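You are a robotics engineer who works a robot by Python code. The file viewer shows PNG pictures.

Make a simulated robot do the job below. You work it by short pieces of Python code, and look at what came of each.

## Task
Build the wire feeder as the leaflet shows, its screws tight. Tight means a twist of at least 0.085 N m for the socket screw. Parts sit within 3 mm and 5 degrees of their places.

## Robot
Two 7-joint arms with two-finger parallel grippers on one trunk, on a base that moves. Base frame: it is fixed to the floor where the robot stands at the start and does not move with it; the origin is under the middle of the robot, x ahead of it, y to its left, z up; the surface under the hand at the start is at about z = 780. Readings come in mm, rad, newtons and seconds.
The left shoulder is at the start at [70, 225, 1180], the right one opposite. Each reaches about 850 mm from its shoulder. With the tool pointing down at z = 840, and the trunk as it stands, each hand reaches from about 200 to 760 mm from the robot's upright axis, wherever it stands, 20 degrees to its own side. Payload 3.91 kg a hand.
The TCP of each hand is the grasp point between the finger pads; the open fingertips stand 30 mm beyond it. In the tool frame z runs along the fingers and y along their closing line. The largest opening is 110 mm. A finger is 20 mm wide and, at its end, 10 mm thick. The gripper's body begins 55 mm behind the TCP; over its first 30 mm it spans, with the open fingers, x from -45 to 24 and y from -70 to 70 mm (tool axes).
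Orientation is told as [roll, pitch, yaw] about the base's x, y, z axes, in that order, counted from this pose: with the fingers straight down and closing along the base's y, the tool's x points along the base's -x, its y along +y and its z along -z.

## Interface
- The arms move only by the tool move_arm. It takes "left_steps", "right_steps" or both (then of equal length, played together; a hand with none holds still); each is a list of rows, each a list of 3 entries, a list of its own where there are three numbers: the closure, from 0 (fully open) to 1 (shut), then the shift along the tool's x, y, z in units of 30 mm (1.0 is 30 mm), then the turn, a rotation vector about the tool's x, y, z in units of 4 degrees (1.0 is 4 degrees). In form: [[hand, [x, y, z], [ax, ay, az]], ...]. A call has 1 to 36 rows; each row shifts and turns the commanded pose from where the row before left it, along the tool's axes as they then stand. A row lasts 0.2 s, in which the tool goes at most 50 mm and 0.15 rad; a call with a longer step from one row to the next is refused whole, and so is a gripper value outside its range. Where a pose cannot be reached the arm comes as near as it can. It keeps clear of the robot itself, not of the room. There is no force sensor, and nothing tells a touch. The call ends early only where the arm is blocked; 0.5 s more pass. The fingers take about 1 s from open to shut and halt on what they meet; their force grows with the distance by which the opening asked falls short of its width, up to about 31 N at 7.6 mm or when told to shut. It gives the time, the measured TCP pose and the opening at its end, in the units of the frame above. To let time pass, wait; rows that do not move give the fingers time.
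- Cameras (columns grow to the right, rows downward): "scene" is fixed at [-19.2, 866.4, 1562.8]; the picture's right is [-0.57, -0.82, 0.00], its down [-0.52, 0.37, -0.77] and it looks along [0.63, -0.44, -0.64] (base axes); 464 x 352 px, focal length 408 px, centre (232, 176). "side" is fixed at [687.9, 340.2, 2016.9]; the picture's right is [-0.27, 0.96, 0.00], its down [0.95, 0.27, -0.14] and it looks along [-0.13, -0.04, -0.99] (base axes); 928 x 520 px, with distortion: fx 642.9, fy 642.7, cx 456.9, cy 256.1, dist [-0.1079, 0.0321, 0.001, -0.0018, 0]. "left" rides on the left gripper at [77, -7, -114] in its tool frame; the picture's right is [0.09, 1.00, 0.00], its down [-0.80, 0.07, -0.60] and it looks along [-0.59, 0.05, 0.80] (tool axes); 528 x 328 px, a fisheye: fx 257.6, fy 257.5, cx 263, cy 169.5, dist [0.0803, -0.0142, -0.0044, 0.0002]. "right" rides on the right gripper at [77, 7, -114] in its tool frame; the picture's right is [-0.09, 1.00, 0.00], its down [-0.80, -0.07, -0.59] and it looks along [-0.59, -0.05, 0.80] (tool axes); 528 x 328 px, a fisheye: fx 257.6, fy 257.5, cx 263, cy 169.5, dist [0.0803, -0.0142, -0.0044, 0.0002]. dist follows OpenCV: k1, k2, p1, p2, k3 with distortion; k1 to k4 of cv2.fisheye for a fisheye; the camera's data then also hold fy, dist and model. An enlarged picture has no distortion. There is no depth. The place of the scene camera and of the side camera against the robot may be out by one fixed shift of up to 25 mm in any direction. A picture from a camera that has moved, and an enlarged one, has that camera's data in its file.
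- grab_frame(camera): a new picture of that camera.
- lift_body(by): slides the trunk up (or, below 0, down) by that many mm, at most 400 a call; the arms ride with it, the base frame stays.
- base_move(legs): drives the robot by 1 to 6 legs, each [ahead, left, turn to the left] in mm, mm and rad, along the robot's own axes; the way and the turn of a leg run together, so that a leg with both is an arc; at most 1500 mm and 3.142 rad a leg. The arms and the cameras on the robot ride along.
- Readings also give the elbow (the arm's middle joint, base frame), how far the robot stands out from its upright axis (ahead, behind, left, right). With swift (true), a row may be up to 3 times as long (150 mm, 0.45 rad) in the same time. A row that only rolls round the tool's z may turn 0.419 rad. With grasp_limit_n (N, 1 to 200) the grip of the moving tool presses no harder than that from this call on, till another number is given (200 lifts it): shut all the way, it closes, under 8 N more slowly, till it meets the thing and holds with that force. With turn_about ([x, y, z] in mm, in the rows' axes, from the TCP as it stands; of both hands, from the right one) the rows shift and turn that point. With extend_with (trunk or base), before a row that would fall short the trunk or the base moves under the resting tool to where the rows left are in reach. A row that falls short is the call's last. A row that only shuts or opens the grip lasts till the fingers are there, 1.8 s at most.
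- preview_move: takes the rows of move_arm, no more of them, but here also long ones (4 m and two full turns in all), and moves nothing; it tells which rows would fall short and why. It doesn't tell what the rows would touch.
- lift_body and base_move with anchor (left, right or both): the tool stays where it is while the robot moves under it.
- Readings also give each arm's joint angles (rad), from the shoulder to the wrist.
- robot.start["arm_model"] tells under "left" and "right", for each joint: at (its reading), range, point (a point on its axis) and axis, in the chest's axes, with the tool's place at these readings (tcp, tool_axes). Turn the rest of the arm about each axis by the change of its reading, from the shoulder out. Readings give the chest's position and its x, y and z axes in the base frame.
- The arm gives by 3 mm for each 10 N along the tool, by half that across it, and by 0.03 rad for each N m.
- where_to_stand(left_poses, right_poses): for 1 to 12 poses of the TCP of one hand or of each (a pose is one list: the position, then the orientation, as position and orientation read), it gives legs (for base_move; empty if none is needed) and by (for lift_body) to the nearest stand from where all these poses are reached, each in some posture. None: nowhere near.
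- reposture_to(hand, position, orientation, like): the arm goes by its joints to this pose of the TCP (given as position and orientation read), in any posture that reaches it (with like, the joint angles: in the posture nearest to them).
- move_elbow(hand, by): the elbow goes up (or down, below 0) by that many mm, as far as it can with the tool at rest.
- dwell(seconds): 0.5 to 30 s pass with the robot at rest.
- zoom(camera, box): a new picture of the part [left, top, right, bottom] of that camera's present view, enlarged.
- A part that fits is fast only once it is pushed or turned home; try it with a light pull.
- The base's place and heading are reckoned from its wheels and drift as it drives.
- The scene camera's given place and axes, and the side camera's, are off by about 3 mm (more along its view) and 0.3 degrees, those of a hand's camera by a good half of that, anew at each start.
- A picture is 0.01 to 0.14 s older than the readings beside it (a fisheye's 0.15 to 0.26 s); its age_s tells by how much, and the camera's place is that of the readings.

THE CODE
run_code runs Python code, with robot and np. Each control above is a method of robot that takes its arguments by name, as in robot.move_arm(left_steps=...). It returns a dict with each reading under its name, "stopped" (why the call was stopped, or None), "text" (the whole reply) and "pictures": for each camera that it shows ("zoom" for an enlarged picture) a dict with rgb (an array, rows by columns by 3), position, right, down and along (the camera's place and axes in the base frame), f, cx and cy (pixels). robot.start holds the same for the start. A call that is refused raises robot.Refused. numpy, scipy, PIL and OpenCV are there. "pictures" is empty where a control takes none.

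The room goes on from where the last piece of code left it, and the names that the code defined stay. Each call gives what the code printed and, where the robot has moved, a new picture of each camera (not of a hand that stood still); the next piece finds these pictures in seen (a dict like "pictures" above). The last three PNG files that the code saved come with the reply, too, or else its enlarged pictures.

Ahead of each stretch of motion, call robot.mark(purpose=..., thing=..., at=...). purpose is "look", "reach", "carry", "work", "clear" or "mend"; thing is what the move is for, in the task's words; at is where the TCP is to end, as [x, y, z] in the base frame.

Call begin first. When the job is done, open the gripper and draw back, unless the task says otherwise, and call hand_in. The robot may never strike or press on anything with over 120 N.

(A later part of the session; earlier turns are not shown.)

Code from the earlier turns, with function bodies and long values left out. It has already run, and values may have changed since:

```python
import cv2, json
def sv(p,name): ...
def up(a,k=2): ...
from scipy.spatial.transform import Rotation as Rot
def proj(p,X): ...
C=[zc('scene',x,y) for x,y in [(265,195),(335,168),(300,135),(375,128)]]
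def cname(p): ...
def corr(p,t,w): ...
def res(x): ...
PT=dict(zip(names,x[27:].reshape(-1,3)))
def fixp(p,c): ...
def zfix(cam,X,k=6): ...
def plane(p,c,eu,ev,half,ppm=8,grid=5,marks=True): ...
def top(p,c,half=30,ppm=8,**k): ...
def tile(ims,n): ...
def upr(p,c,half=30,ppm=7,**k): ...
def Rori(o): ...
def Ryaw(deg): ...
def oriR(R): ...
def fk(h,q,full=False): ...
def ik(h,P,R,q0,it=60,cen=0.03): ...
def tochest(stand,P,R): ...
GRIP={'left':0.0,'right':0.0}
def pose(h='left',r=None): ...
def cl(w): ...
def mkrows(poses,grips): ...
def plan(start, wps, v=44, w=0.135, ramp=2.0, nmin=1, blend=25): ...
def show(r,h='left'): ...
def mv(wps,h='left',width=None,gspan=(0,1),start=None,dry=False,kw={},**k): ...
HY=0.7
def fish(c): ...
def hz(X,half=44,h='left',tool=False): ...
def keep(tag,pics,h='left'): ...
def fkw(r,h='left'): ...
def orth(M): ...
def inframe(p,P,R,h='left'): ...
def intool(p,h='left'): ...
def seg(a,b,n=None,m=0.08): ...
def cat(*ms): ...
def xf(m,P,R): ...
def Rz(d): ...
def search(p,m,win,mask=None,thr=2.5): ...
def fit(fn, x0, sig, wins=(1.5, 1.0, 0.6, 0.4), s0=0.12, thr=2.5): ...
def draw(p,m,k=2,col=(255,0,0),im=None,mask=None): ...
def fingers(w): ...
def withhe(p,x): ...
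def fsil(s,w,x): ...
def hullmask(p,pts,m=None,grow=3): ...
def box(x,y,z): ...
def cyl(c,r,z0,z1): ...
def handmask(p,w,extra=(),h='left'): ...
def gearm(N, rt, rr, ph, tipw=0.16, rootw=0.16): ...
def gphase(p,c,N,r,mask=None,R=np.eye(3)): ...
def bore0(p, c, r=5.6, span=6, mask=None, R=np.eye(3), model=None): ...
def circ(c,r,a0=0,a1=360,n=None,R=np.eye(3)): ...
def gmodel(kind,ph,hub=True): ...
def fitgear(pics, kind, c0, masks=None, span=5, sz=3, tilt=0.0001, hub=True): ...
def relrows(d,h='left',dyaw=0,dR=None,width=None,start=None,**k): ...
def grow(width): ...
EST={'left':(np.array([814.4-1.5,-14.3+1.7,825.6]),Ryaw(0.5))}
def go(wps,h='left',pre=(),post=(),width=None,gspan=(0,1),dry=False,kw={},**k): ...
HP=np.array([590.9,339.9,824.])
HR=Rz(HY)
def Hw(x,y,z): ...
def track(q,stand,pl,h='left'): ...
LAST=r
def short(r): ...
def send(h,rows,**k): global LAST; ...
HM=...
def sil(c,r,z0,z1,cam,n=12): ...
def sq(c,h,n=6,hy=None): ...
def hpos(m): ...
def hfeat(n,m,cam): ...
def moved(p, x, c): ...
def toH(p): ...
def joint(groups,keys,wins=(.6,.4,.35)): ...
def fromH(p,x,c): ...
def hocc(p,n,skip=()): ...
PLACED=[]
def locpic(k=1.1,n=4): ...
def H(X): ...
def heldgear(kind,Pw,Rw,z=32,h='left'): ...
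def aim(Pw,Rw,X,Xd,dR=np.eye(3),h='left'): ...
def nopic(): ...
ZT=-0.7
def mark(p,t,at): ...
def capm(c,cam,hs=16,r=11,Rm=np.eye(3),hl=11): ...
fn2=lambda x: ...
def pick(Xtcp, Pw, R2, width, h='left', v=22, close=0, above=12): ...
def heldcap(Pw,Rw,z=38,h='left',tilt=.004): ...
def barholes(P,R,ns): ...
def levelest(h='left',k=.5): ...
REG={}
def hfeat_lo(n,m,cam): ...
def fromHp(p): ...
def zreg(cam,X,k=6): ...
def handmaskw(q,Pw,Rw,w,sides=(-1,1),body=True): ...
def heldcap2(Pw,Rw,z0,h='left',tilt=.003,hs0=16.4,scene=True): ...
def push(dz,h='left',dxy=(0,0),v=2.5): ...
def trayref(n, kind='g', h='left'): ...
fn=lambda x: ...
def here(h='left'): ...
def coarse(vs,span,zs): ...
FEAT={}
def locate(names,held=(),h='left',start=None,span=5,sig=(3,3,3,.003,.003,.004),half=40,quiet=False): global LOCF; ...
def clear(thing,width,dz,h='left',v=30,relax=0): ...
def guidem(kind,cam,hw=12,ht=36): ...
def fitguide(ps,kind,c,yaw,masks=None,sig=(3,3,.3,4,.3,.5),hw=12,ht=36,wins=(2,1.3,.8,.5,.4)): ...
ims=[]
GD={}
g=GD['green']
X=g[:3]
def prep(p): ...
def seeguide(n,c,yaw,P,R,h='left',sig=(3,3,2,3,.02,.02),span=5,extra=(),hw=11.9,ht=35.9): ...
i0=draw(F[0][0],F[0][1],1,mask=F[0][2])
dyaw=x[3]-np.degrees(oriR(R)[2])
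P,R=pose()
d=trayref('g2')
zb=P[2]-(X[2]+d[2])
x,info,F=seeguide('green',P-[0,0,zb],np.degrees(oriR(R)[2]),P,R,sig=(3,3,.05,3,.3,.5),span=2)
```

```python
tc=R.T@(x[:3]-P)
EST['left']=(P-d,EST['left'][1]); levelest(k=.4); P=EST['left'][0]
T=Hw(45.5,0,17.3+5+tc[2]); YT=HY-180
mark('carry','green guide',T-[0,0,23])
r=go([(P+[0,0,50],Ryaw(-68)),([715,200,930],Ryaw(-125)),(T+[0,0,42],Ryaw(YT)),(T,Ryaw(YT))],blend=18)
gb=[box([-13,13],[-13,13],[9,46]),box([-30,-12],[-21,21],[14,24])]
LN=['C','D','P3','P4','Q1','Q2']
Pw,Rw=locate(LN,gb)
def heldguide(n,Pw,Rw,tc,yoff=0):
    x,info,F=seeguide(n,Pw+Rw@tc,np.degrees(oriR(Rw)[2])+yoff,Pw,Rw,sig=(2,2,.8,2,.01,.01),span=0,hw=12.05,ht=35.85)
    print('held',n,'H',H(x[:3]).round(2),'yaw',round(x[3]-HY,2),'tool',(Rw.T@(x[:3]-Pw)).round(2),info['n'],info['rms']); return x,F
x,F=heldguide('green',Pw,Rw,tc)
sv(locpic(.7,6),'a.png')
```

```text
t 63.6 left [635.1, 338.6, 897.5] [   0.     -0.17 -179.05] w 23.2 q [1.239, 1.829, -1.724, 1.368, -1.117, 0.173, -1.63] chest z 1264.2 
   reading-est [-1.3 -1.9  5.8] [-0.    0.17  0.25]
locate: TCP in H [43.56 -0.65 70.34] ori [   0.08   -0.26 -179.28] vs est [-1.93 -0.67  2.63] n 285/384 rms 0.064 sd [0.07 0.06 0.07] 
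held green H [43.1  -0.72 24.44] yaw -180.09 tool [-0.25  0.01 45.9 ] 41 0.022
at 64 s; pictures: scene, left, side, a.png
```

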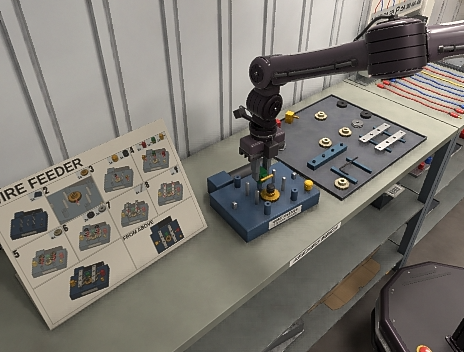

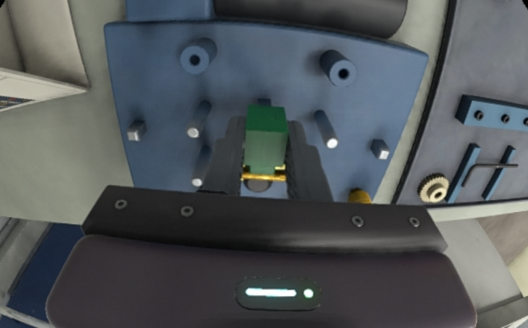

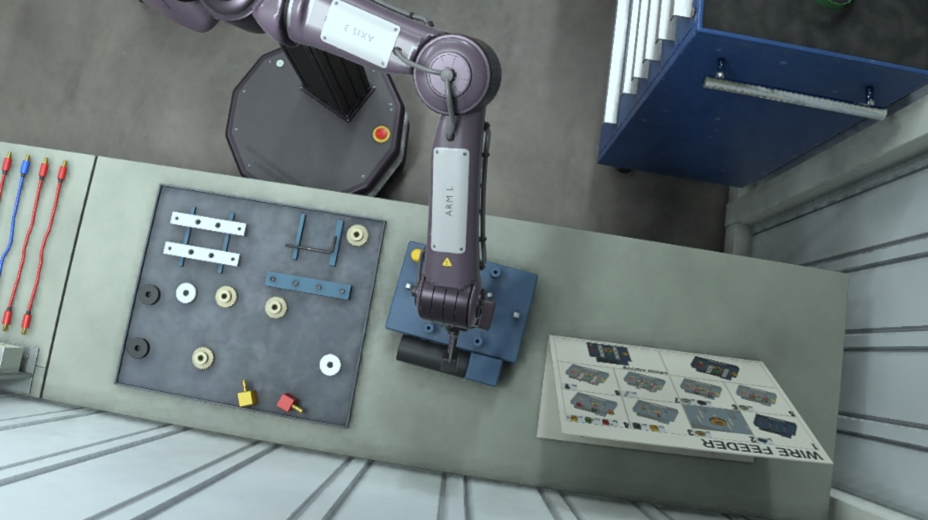

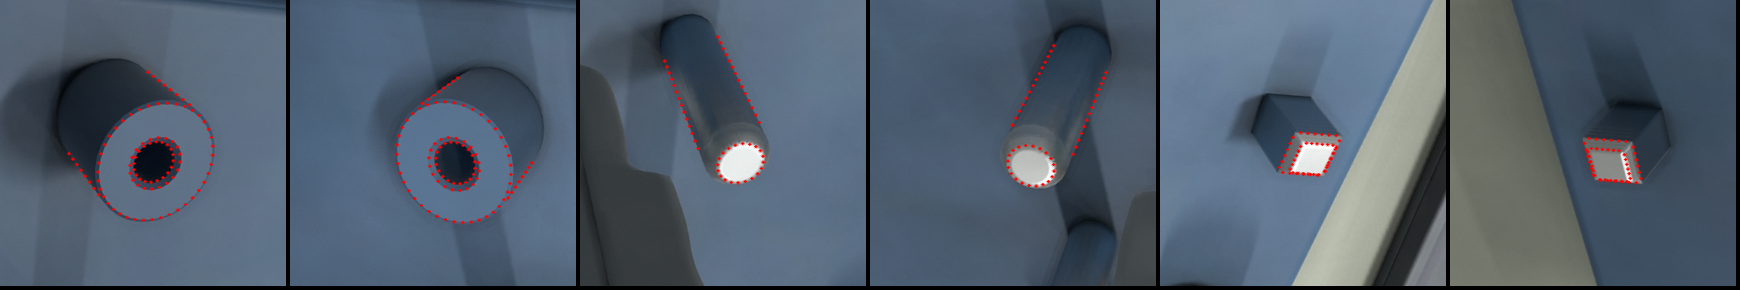

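```python
def settle(Pw,Rw,tc,xy,zs,LN,held,tol=.55,dR=np.eye(3),h='left',gain=(.85,.7,.6,.6)):
    for i,z in enumerate(zs):
        c=H(Pw+Rw@tc); e=np.array(xy)-c[:2]
        if i>0 and np.linalg.norm(e)<tol: break
        t=c[:2]+e*gain[i]
        go([aim(Pw,Rw,Pw+Rw@tc,Hw(t[0],t[1],z),dR if i==0 else np.eye(3),h)],h=h,v=4)
        Pw,Rw=locate(LN,held,h); print('   part at',H(Pw+Rw@tc).round(2))
    c=H(Pw+Rw@tc); return Pw,Rw,np.linalg.norm(np.array(xy)-c[:2])
def insert(Pw,Rw,tc,xy,z,h='left',v=4,g=.6):
    c=H(Pw+Rw@tc); t=c[:2]+(np.array(xy)-c[:2])*g
    a=aim(Pw,Rw,Pw+Rw@tc,Hw(t[0],t[1],c[2]-.7),h=h); return go([a,(a[0]-[0,0,c[2]-.7-z],a[1])],h=h,v=v,ramp=1,blend=.5)
tc=Rw.T@(x[:3]-Pw)
Pw,Rw,e=settle(Pw,Rw,tc,(45.5,0),[20,19],LN,gb)
if e<.7:
    insert(Pw,Rw,tc,(45.5,0),-6.5); Pw,Rw=locate(LN,gb); x,F=heldguide('green',Pw,Rw,tc)
sv(up(zreg('scene',Hw(45.5,0,15))['rgb'],3)[300:750,450:950],'a.png')
```

```text
t 64.6 left [639.1, 338.8, 888.3] [   0.     -0.29 -179.62] w 23.2 q [1.23, 1.803, -1.74, 1.34, -1.098, 0.185, -1.637] chest z 1264.2 
   reading-est [ 2.6 -1.6 -1.6] [-0.    0.29 -0.32]
locate: TCP in H [45.98  0.21 63.86] ori [   0.1    -0.3  -179.76] vs est [ 0.37  0.25 -2.04] n 258/384 rms 0.065 sd [0.06 0.06 0.08] 
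   part at [45.48  0.13 17.96]
t 66.4 left [637.1, 338.5, 869.6] [   0.     -0.17 -179.51] w 23.2 q [1.204, 1.763, -1.792, 1.307, -1.019, 0.211, -1.614] chest z 1264.1 
   reading-est [ 0.2 -2.1  6.2] [-0.    0.17 -0.21]
locate: TCP in H [45.54  0.29 44.07] ori [   0.05   -0.16 -179.63] vs est [-0.45  0.15  4.67] n 284/384 rms 0.065 sd [0.04 0.04 0.06] 
held green H [45.13  0.19 -1.8 ] yaw -180.15 tool [-0.29  0.06 45.87] 43 0.031
at 66 s; pictures: scene, left, side, a.png
```

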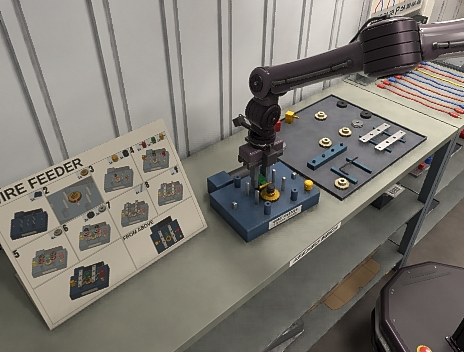

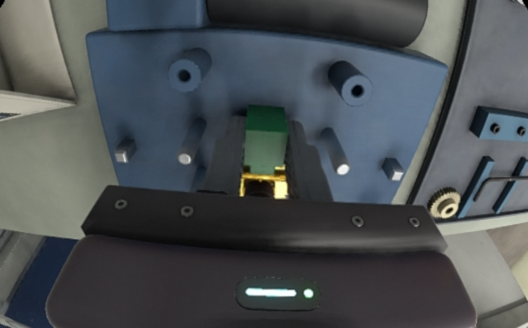

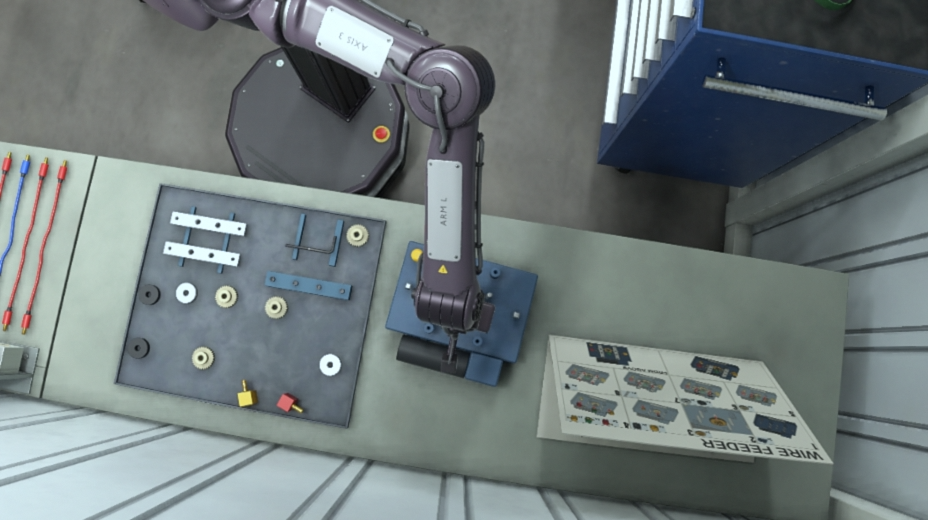

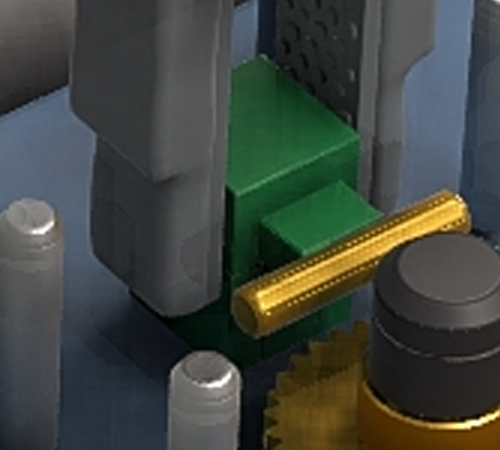

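```python
def pulltest(thing,Pw,LN,held,extra=3.0,h='left'):
    dz=Pw[2]-EST[h][0][2]+extra; mark('work',thing,Pw); push(-dz,h=h,v=3)
    P2,R2=locate(LN,held,h,start=(Pw,pose(h)[1])); print('rise',round(P2[2]-Pw[2],2)); return P2,R2,P2[2]-Pw[2]
Pw,Rw,rise=pulltest('green guide',Pw,LN,gb); nopic()
```

```text
t 67.4 left [637.4, 338.7, 869.7] [   0.06   -0.57 -179.56] w 23.2 q [1.203, 1.768, -1.782, 1.316, -1.033, 0.206, -1.616] chest z 1263.1 
   reading-est [ 0.5 -1.9 -1.4] [-0.06  0.57 -0.26]
locate: TCP in H [45.81  0.36 44.09] ori [   0.13   -0.53 -179.6 ] vs est [-0.18  0.22 -2.98] n 299/384 rms 0.067 sd [0.04 0.04 0.06] 
rise 0.02
at 67 s; pictures: scene, side, z.png
```

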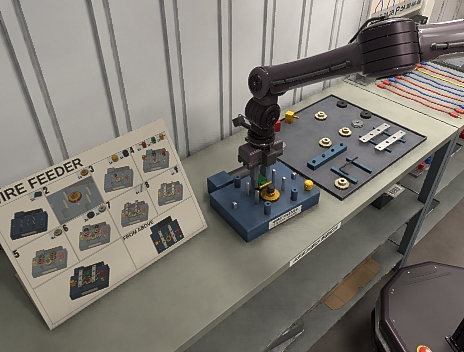

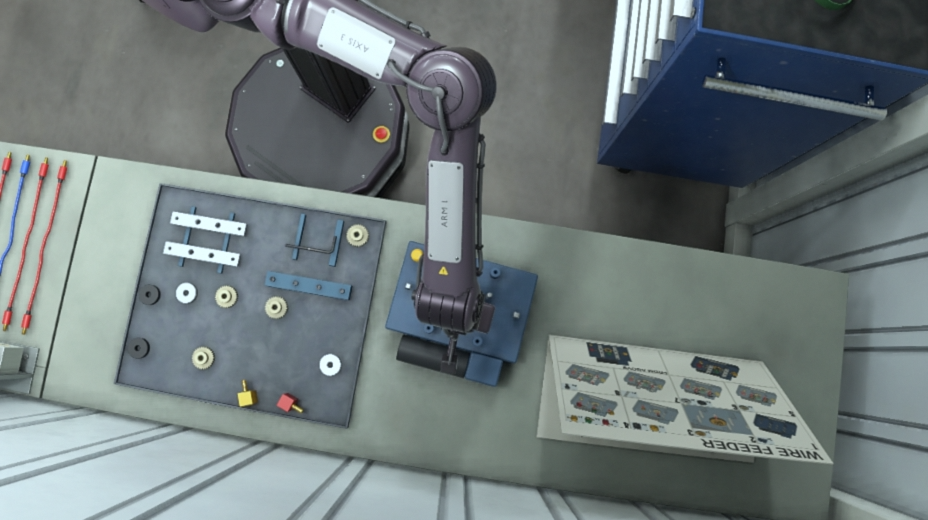

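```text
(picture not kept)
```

```python
def okrows(rows,h='left'):
    t=robot.preview_move(**{h+'_steps':rows[:36]})['text']; 
    if 'every row is in reach' not in t: print(t)
    return 'every row is in reach' in t
def gosafe(wps,then=None,h='left',**k):
    ps=plan(EST[h],wps+(then or []),**{a:b for a,b in k.items() if a in('v','w','ramp','blend')})
    if not okrows(mkrows(ps,[GRIP[h]]*(len(ps)-1)),h): raise RuntimeError('not in reach')
    return go(wps,h=h,**k)
clear('green guide',36,42)
PLACED.append((box([33,58],[-12.5,12.5],[0,36]),['green'])); PLACED.append((box([16,34],[-21,21],[20,30]),['green']))
levelest(k=.3)
g=GD['red']; X=g[:3]; yw=g[3]-180
mark('reach','red guide',X+[0,0,46])
r=gosafe([([720,240,915],Ryaw(-150)),(X+[0,0,112],Ryaw(yw)),(X+[0,0,80],Ryaw(yw))],then=[(X+[0,0,46],Ryaw(yw))],width=42,blend=18)
P,R=pose()
x,info,F=seeguide('red',X+(P-EST['left'][0])*[1,1,0],g[3],P,R,sig=(3,3,3,3,.01,.01),hw=12.05,ht=35.85); print(x,x[:3]-X,info['n'],info['rms'],info['sd'])
sv(draw(F[0][0],F[0][1],1,mask=F[0][2]),'a.png')
```

```text
t 69.1 left [637.5, 338.3, 912.0] [   0.      0.06 -179.56] w 36.3 q [1.213, 1.843, -1.651, 1.374, -1.166, 0.173, -1.649] chest z 1264.4 
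   reading-est [ 0.6 -2.3 -1.1] [ 0.   -0.06 -0.26]
t 72.9 left [882.6, 80.0, 863.1] [  -0.23   -0.17 -103.02] w 40.9 q [1.33, 0.808, -1.662, 0.585, -1.283, 0.129, -0.075] chest z 1263.7 
   reading-est [3.7 0.6 0.3] [-0.12  0.26 -0.18]
[878.738  77.037 782.991  77.121  12.05   35.85 ] [-0.166 -2.401  0.169] 83 0.026 [0.05  0.184 0.37  0.268 0.01  0.01 ]
at 73 s; pictures: scene, left, side, a.png
```

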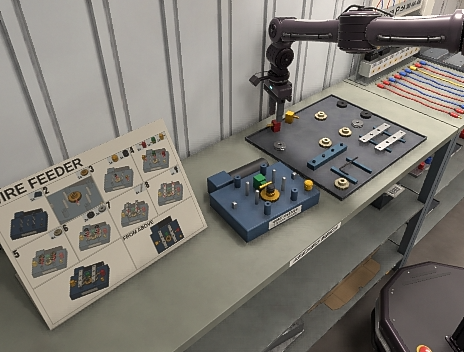

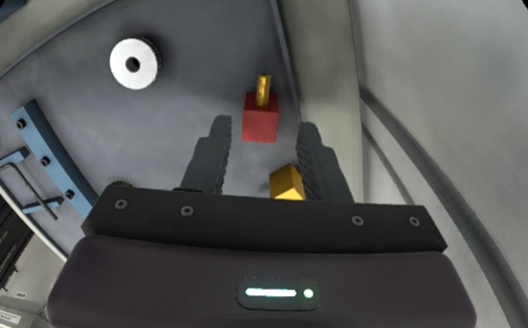

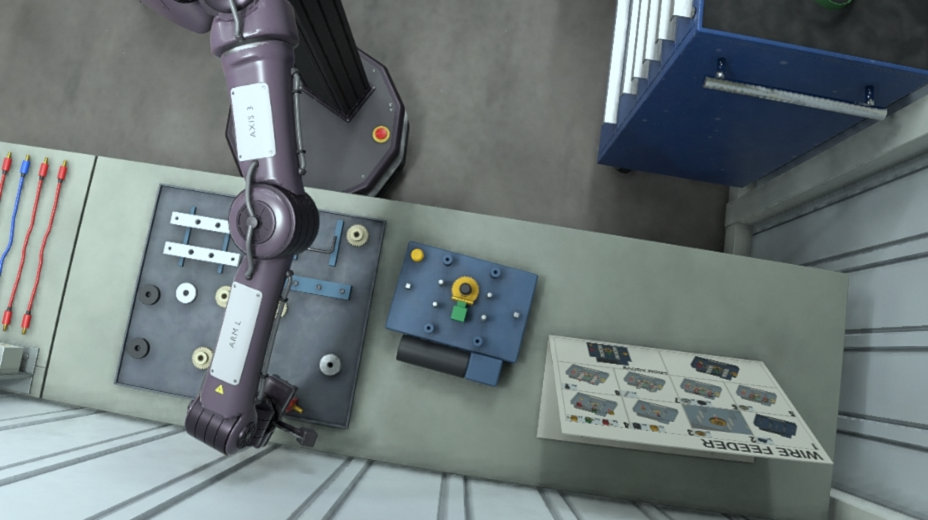

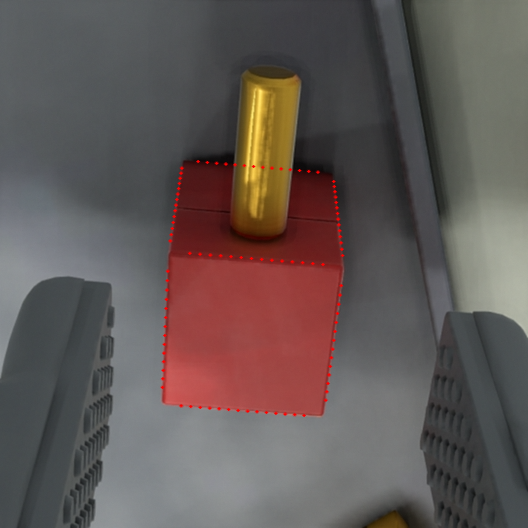

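```python
dyaw=x[3]-180-np.degrees(oriR(R)[2]); dd=x[:3]-X
r=pick(x[:3]+[0,0,46],P,Rz(dyaw)@EST['left'][1],38)
P,R=pose(); x,F=heldguide('red',P,R,np.array([0,0,46.]),180); tc=R.T@(x[:3]-P)
assert 22.5<LAST['left_width']<24
EST['left']=(X+[0,0,tc[2]],EST['left'][1]); levelest(k=.4); P=EST['left'][0]
T=Hw(20.5,-102,17.3+5+tc[2]); YT=HY-90
mark('carry','red guide',T-[0,0,23])
r=gosafe([(P+[-4,0,55],Ryaw(-102)),([720,175,925],Ryaw(-95)),(T+[0,0,42],Ryaw(YT)),(T,Ryaw(YT))],blend=18)
gb=[box([-13,13],[-13,13],[9,46]),box([10,37],[-4.5,4.5],[15,24])]
LN=['A','C','P1','P3']
Pw,Rw=locate(LN,gb); x,F=heldguide('red',Pw,Rw,tc,180)
sv(tile([locpic(.7,6),draw(F[0][0],F[0][1],.8,mask=F[0][2])],2),'a.png')
```

```text
t 74.7 left [875.2, 75.6, 829.1] [  -0.11    0.06 -102.62] w 23.5 q [1.257, 0.775, -1.653, 0.557, -1.215, 0.131, -0.052] chest z 1263.7 
   reading-est [ 0.2 -0.9  0.4] [0.08 0.1  0.09]
held red H [ 280.81 -267.64  -40.9 ] yaw 76.72 tool [ 0.01 -0.17 46.  ] 8 0.014
t 78.3 left [611.3, 233.4, 891.2] [ -0.06  -0.23 -89.5 ] w 23.4 q [1.176, 1.906, -1.688, 1.785, -1.061, 0.026, 0.239] chest z 1266.8 
   reading-est [-1.3 -4.8 -1.1] [-0.23  0.05 -0.2 ]
locate: TCP in H [  17.14 -104.5    65.79] ori [ -0.05  -0.24 -89.56] vs est [-3.33 -2.54 -2.52] n 227/288 rms 0.056 sd [0.09 0.09 0.15] 
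held red H [  16.88 -104.85   19.8 ] yaw 89.75 tool [-0.16 -0.22 45.99] 8 0.008
at 78 s; pictures: scene, left, side
```

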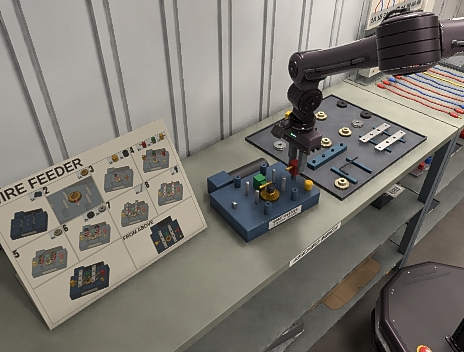

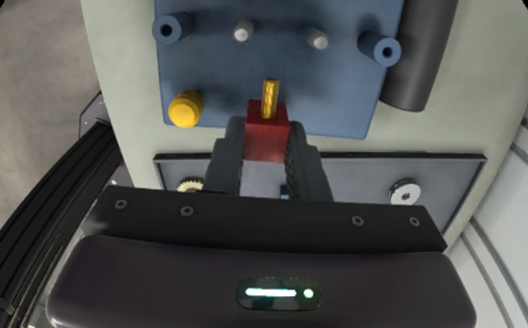

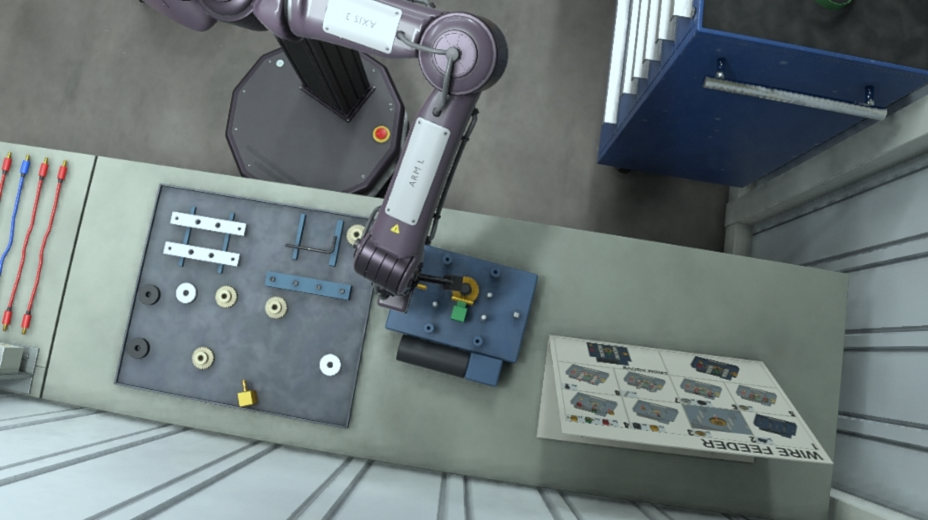

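```python
def heldguide(n,Pw,Rw,tc,yoff=0,span=3):
    x,info,F=seeguide(n,Pw+Rw@tc,np.degrees(oriR(Rw)[2])+yoff,Pw,Rw,sig=(2,2,2,2,.01,.01),span=span,hw=12.05,ht=35.85)
    print('held',n,'H',H(x[:3]).round(2),'yaw',round(x[3]-HY,2),'tool',(Rw.T@(x[:3]-Pw)).round(2),info['n'],info['rms'],info['sd'][:3].round(2)); return x,F
x,F=heldguide('red',Pw,Rw,tc,180)
qs=zreg('scene',x[:3]+[0,0,10]); m=xf(guidem('red',Rz(x[3]).T@(qs['position']-x[:3]),12,36),x[:3],Rz(x[3]))
sv(tile([draw(F[0][0],F[0][1],1,mask=F[0][2]),draw(qs,m,3)[260:790,450:950]],2),'a.png')
```

```text
held red H [  17.12 -100.96   20.5 ] yaw 89.62 tool [ 3.73  0.01 45.27] 41 0.034 [0.12 0.22 0.36]
at 78 s; pictures: a.png
```

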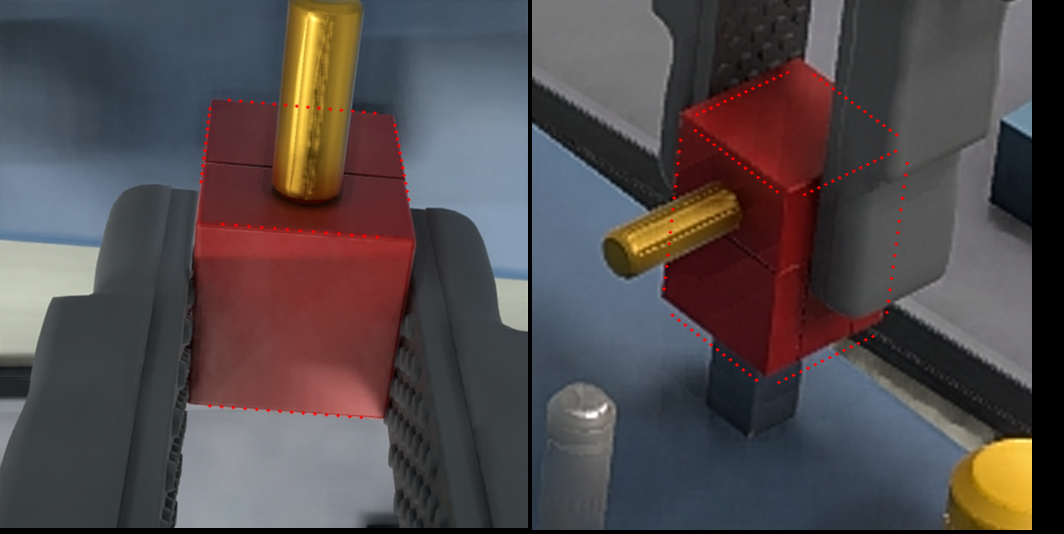

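```python
def slide(cam0,c,model,Pw,Rw,occ=(),h='left',chroma=1,wins=(2,1.2,.8,.5)):
    qs=zreg('scene',c+[0,0,10]); qs.pop('_g2',None); qs['chroma']=chroma
    ks=handmaskw(qs,Pw,Rw,LAST[h+'_width'],sides=[s for s in(-1,1) if (Rw@[0,s,0])@(qs['position']-Pw)>0])
    for o in occ: ks=hullmask(qs,o,ks,1)
    m=model(qs['position']); L=np.linalg.norm(c-cam0)
    f=lambda y:[(qs,(cam0+(m[0]-cam0)*(1+y[0]/L),m[1]),ks)]
    y,info=fit(f,[0.],[3],wins=wins,thr=1.8); print('slide',y.round(2),info['n'],info['rms'],info['sd'].round(2))
    return cam0+(c-cam0)*(1+y[0]/L),f(y)
def guide2(n,Pw,Rw,tc,yoff):
    x,F=heldguide(n,Pw,Rw,tc,yoff)
    c,F2=slide(F[0][0]['position'],x[:3],lambda cam:xf(guidem(n,Rz(x[3]).T@(cam-x[:3]),12.05,35.85),x[:3],Rz(x[3])),Pw,Rw)
    print('  -> H',H(c).round(2),'tool',(Rw.T@(c-Pw)).round(2)); return c,x[3],F+F2
c,yw,F=guide2('red',Pw,Rw,Rw.T@(x[:3]-Pw),180); tc=Rw.T@(c-Pw)
i0=draw(F[1][0],F[1][1],3,mask=F[1][2])[260:790,450:950]
Pw,Rw,e=settle(Pw,Rw,tc,(20.5,-102),[20.3,19.5,19],LN,gb,dR=Rz(HY+90-yw))
if e<.7:
    insert(Pw,Rw,tc,(20.5,-102),-6.); Pw,Rw=locate(LN,gb); print('base',H(Pw+Rw@tc)); x,F=heldguide('red',Pw,Rw,tc,180)
sv(tile([i0,up(zreg('scene',Hw(20.5,-102,15))['rgb'],3)[300:750,450:950]],2),'a.png')
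```

```text
held red H [  17.15 -101.     20.32] yaw 89.89 tool [ 3.69  0.03 45.45] 49 0.046 [0.12 0.22 0.37]
slide [-3.72] 64 0.135 [0.13]
  -> H [ 16.98 -99.43  23.7 ] tool [ 5.24 -0.15 42.07]
t 80.0 left [614.7, 231.9, 887.9] [ -0.06  -0.23 -89.5 ] w 23.4 q [1.173, 1.892, -1.693, 1.775, -1.054, 0.026, 0.243] chest z 1266.8 
   reading-est [ 2.4 -1.6  1.5] [-0.23  0.05 -0.31]
locate: TCP in H [  21.64 -105.83   62.4 ] ori [ -0.06  -0.21 -89.54] vs est [1.49 0.87 0.01] n 225/288 rms 0.058 sd [0.1  0.08 0.15] 
   part at [  21.47 -100.73   20.31]
t 80.7 left [613.7, 230.1, 888.1] [ -0.06  -0.23 -89.38] w 23.4 q [1.171, 1.892, -1.693, 1.78, -1.052, 0.023, 0.248] chest z 1266.8 
   reading-est [ 0.5 -3.4  2.5] [-0.23  0.05 -0.19]
locate: TCP in H [  20.22 -107.13   62.1 ] ori [ -0.07  -0.2  -89.55] vs est [-0.74 -0.43  0.52] n 224/288 rms 0.059 sd [0.1  0.08 0.15] 
   part at [  20.05 -102.03   20.02]
t 82.6 left [613.5, 231.1, 868.9] [ -0.23   0.17 -89.32] w 23.4 q [1.145, 1.845, -1.735, 1.738, -0.988, 0.019, 0.251] chest z 1267.8 
   reading-est [ 0.8 -2.   8.8] [ 0.17  0.23 -0.14]
locate: TCP in H [  20.24 -106.94   42.94] ori [ -0.16   0.17 -89.44] vs est [-0.25  0.17  6.86] n 235/288 rms 0.061 sd [0.07 0.04 0.14] 
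base [  19.992 -101.572    0.889]
held red H [  20.13 -102.9    -1.81] yaw 89.81 tool [ 3.91  0.   44.77] 48 0.027 [0.11 0.21 0.38]
at 83 s; pictures: scene, left, side, a.png
```

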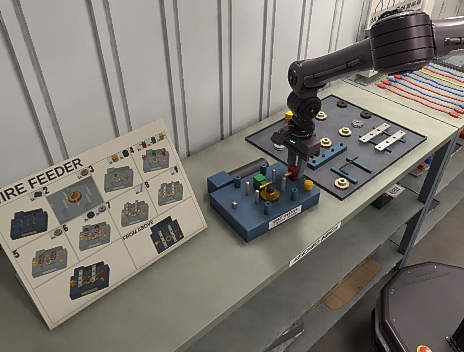

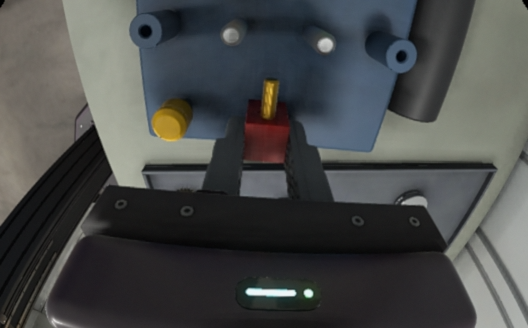

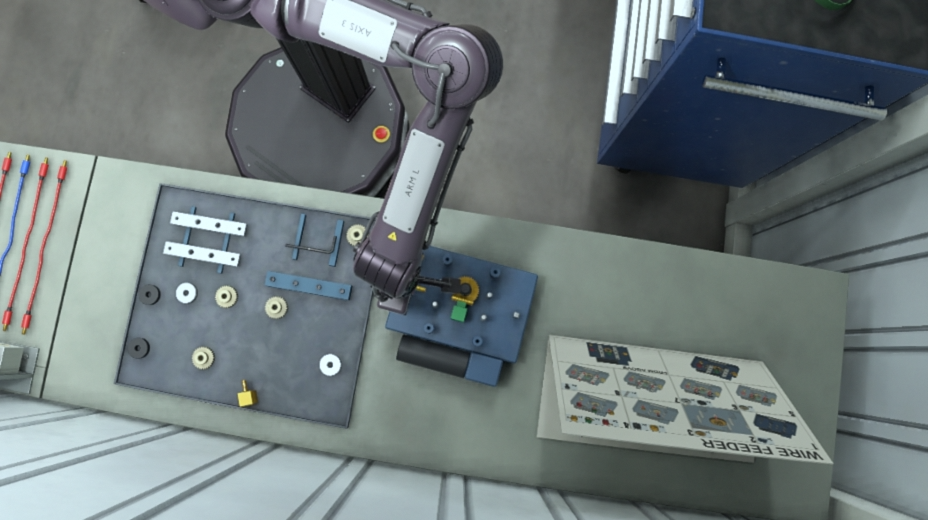

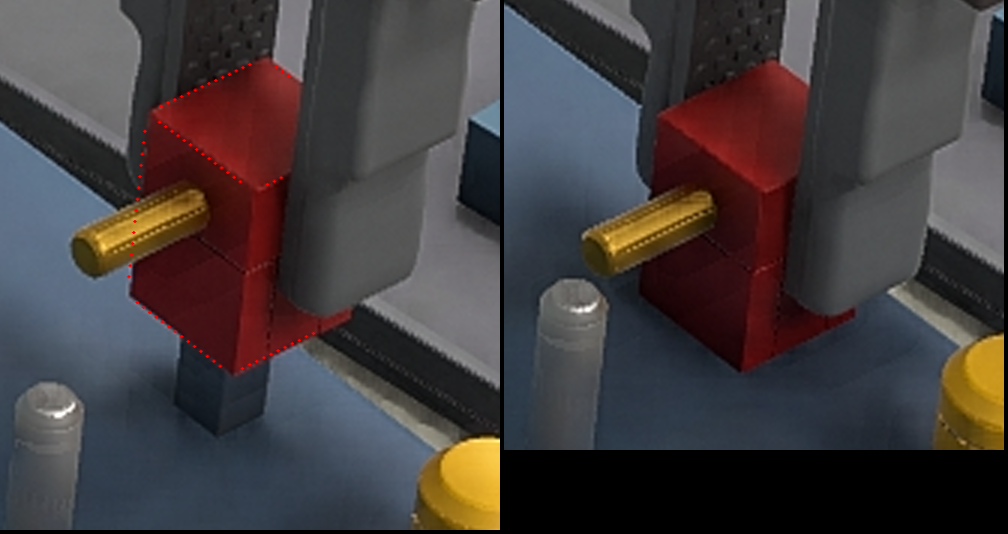

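```python
Pw,Rw,rise=pulltest('red guide',Pw,LN,gb)
q=toH(zreg('scene',Hw(10,20,20))); ns=['B','D','P2','P4','Q2','A']
M=cat(*[hfeat_lo(n,HM,q['position']) for n in ns]); ft=cat(*[circ([*hpos(HM)[n][:2],ZT],9 if n in 'ABD' else 5,90,200,10) for n in ['A','B','P2','P4']])
x,info=fit(lambda x:[(moved(q,np.r_[x,0,0,0],np.zeros(3)),M,None)],np.zeros(3),[.02,1,1],wins=(1,.6,.5)); print(x,info)
sv(draw(q,cat(M,ft),3),'a.png')
```

```text
t 83.8 left [614.5, 231.5, 871.3] [ -0.11  -0.06 -89.44] w 23.4 q [1.145, 1.861, -1.723, 1.756, -0.997, 0.017, 0.253] chest z 1267.4 
   reading-est [ 1.8 -1.6  1.4] [-0.06  0.11 -0.25]
locate: TCP in H [  21.01 -106.81   44.08] ori [ -0.18  -0.02 -89.5 ] vs est [ 0.51  0.3  -1.87] n 251/288 rms 0.057 sd [0.06 0.04 0.14] 
rise 1.13
[0.003 0.086 0.106] {'n': 340, 'rms': 0.12, 'sd': array([0.02 , 0.039, 0.054])}
at 84 s; pictures: scene, side, a.png
```

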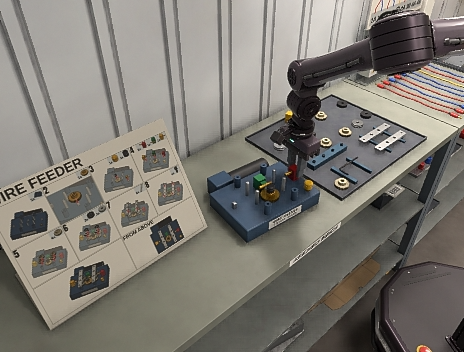

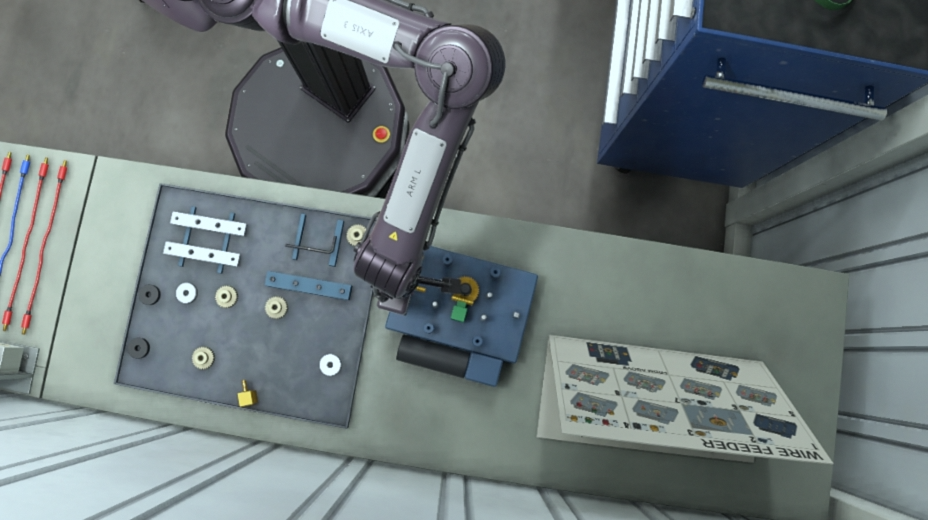

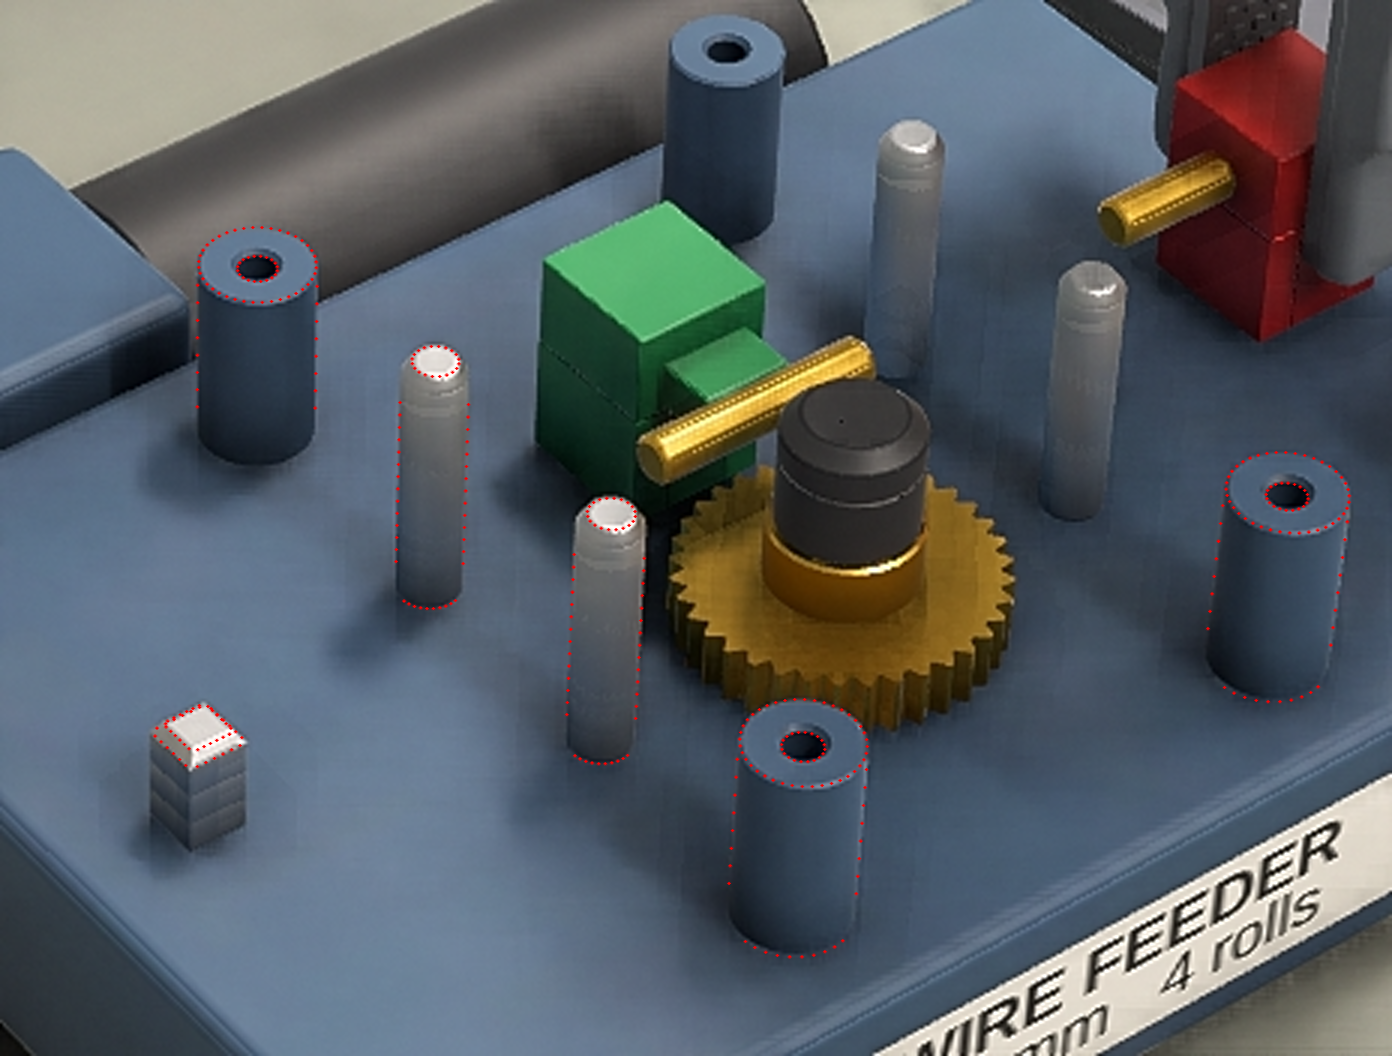

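```python
a0=zreg('scene',Hw(20.5,-102,15))
z0=Pw[2]; push(-2,v=3); Pw,Rw=locate(LN,gb,start=(Pw,pose()[1])); print('rise',Pw[2]-z0); x,F=heldguide('red',Pw,Rw,tc,180)
a1=zreg('scene',Hw(20.5,-102,15))
m=xf(guidem('red',Rz(90.7).T@(a1['position']-Hw(20.5,-102,0)),12,36),Hw(20.5,-102,ZT),Rz(90.7))
sv(tile([draw(a,m,3)[300:750,500:900] for a in(a0,a1)],2),'a.png')
```

```text
t 84.5 left [614.2, 229.6, 872.9] [ -0.11   0.   -89.38] w 23.4 q [1.147, 1.864, -1.719, 1.759, -1.004, 0.017, 0.255] chest z 1267.4 
   reading-est [ 1.5 -3.5  1. ] [-0.    0.11 -0.19]
locate: TCP in H [  20.45 -106.81   46.74] ori [ -0.12   0.02 -89.51] vs est [-0.04  0.3  -1.2 ] n 232/288 rms 0.059 sd [0.07 0.05 0.14] 
rise 2.6636556582143385
held red H [  20.39 -102.81    2.08] yaw 89.68 tool [ 3.98  0.01 44.66] 50 0.036 [0.11 0.2  0.35]
at 85 s; pictures: scene, side, a.png
```

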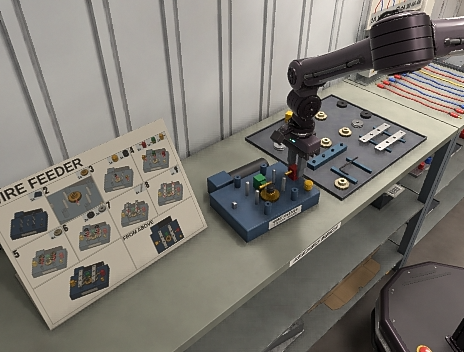

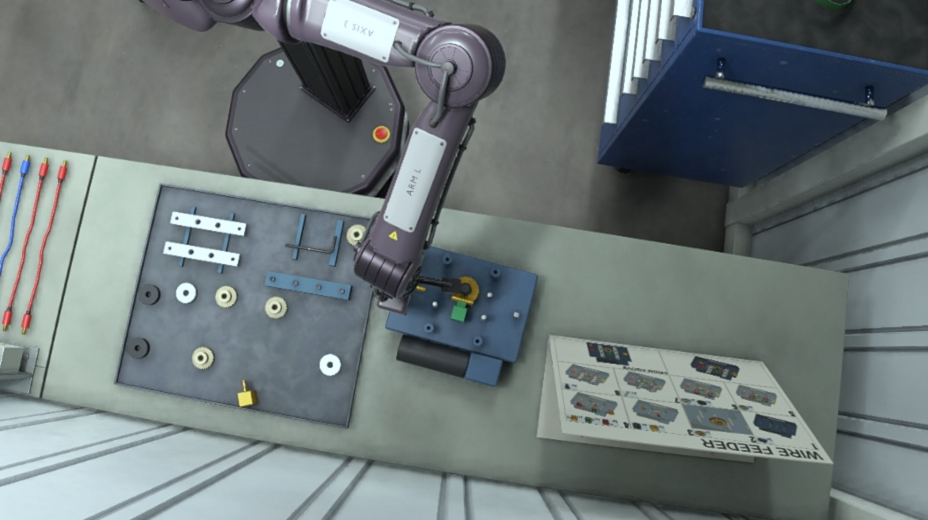

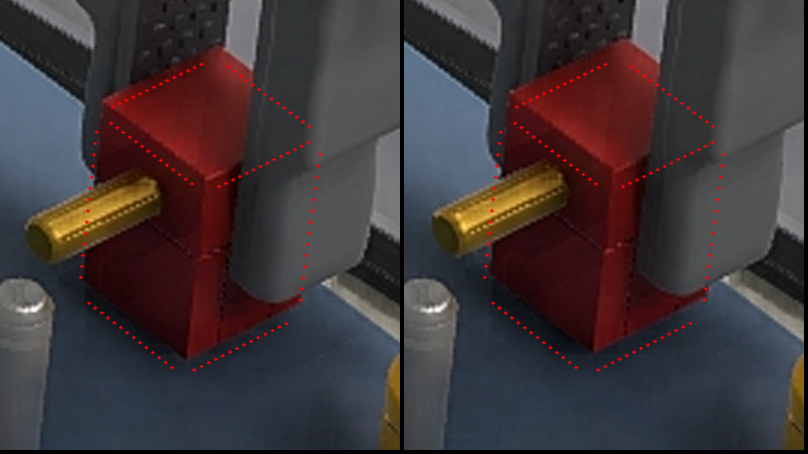

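```python
def seatguide(n,xy,yaw,cams=('scene',)):
    c=Hw(*xy,ZT); ps=[zreg(cm,c+[0,0,18]) for cm in cams]
    for p in ps: p.pop('_g2',None); p['chroma']=0
    fn=lambda x:[(p,xf(sq([0,0,36],12,14),c+x[:3],Rz(yaw+HY+x[3])),None) for p in ps]
    x,info=fit(fn,[0,0,.7,0],[.25,.25,3,2],wins=(2,1.3,.8,.5)); print(n,'top face off its seat by',x.round(2),info['n'],info['rms']); return fn(x)
F=seatguide('green',(45.5,0),180)
def seatcap(n,c):
    p=zreg('scene',c+[0,0,10]); a=np.degrees(np.arctan2(*(p['position']-c)[[1,0]]))
    fn=lambda x:[(p,cat(circ(c+[x[0],x[1],x[2]+19.5],8,n=40),circ(c+[x[0],x[1],x[2]+16.5],11,a-70,a+70),sil(c+[x[0],x[1],0],11,c[2]+x[2]+4,c[2]+x[2]+14,p['position'],8)),None)]
    x,info=fit(fn,[0,0,.5],[.2,.2,3],wins=(1.5,1,.6,.5)); print(n,x.round(2),info['n'],info['rms']); return fn(x)
F+=seatcap('black',Hw(0,0,19.3)); F+=seatcap('yellow',Hw(-37.5,-100,6.3))
sv(tile([draw(p,m,4)[400:1000,650:1200] for p,m,k in F],3),'a.png')
```

```text
green top face off its seat by [ 0.19  0.2  -0.03 -0.12] 54 0.077
black [-0.09 -0.11  1.05] 71 0.147
yellow [-0.47 -0.43  1.73] 65 0.138
at 85 s; pictures: a.png
```

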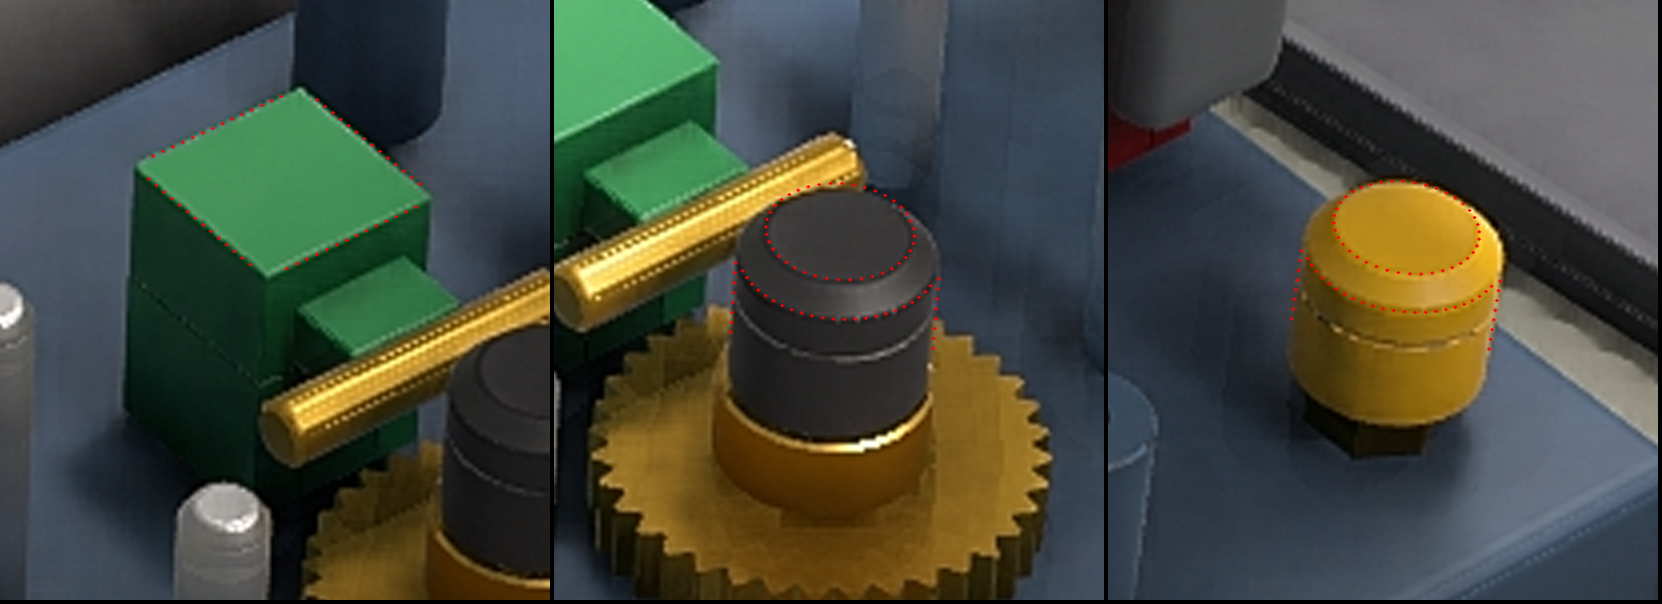

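```python
p0=fromHp(moved(toH(fixp(C[1],'scene')),REG['scene'],np.zeros(3)))
cN=Hw(-37.5,-100,10)
ims=[upr(p0,cN,(18,20),14,grid=2),upr(zreg('scene',cN),cN,(18,20),14,grid=2),upr(zreg('scene',Hw(0,0,25)),Hw(0,0,24),(18,20),14,grid=2)]
pt=fixp(C[2],'scene'); cT=np.array([844.6,-163.3,783.4])
def capfit(p,c):
    a=np.degrees(np.arctan2(*(p['position']-c)[[1,0]])); out=[]
    for z,r,a0,a1 in[(0,11,-55,55),(11.2,11,-55,55),(16.5,11,-55,55),(19.5,8,130,230)]:
        x,info=fit(lambda x:[(p,circ(c+[0,0,z+x[0]],r,a+a0,a+a1),None)],[.3],[3],wins=(1.5,1,.6),thr=1.5); out.append((round(z+x[0],2),info['n']))
    return out
print('tray',capfit(pt,cT)); print('yellow',capfit(zreg('scene',cN),Hw(-37.5,-100,7.5))); print('black',capfit(zreg('scene',Hw(0,0,25)),Hw(0,0,20)))
sv(tile(ims,3),'a.png')
```

```text
tray [(np.float64(-0.0), 15), (np.float64(10.94), 18), (np.float64(16.77), 16), (np.float64(19.89), 17)]
yellow [(np.float64(0.32), 17), (np.float64(11.85), 18), (np.float64(17.59), 16), (np.float64(20.01), 16)]
black [(np.float64(-1.21), 18), (np.float64(10.54), 17), (np.float64(16.92), 17), (np.float64(19.21), 15)]
at 85 s; pictures: a.png
```

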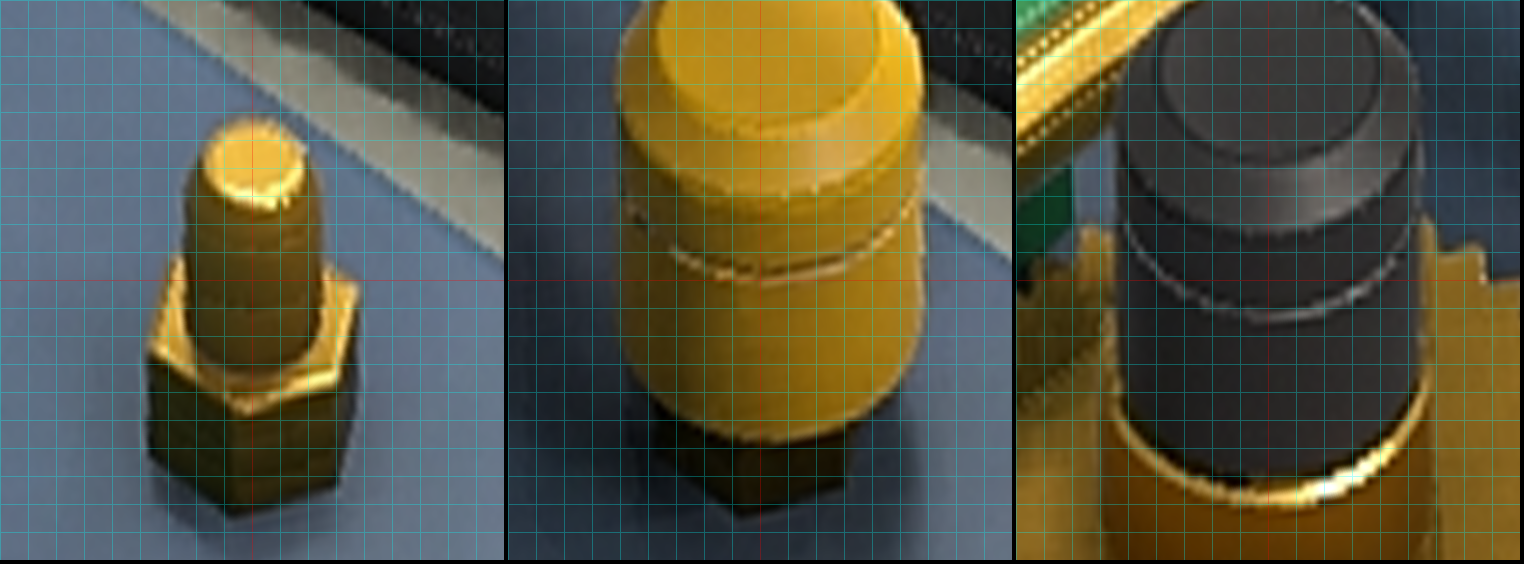

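```python
mark('work','red guide',Hw(20.5,-107,41.3))
print(H(EST['left'][0]))
P=EST['left'][0]; r=push(H(P)[2]-33.5,v=3,dxy=(0.1,-.2))
Pw,Rw=locate(LN,gb); c,yw,F=guide2('red',Pw,Rw,tc,180)
a1=zreg('scene',Hw(20.5,-102,15))
sv(draw(a1,m,3)[300:750,500:900],'a.png')
```

```text
[  20.495 -107.108   47.942]
t 85.8 left [614.5, 230.9, 868.4] [  0.06   0.34 -89.27] w 23.4 q [1.136, 1.847, -1.728, 1.742, -0.983, 0.016, 0.257] chest z 1267.1 
   reading-est [ 1.7 -2.  10.9] [ 0.34 -0.05 -0.08]
locate: TCP in H [  20.9  -107.03   42.87] ori [ -0.02   0.31 -89.4 ] vs est [0.31 0.28 9.37] n 234/288 rms 0.06 sd [0.07 0.04 0.14] 
held red H [  20.87 -102.88   -1.67] yaw 89.76 tool [ 3.91 -0.03 44.57] 53 0.025 [0.1  0.18 0.34]
slide [-1.5] 61 0.123 [0.1]
  -> H [  20.8  -102.26   -0.31] tool [ 4.54 -0.1  43.21]
at 86 s; pictures: scene, left, side, a.png
```

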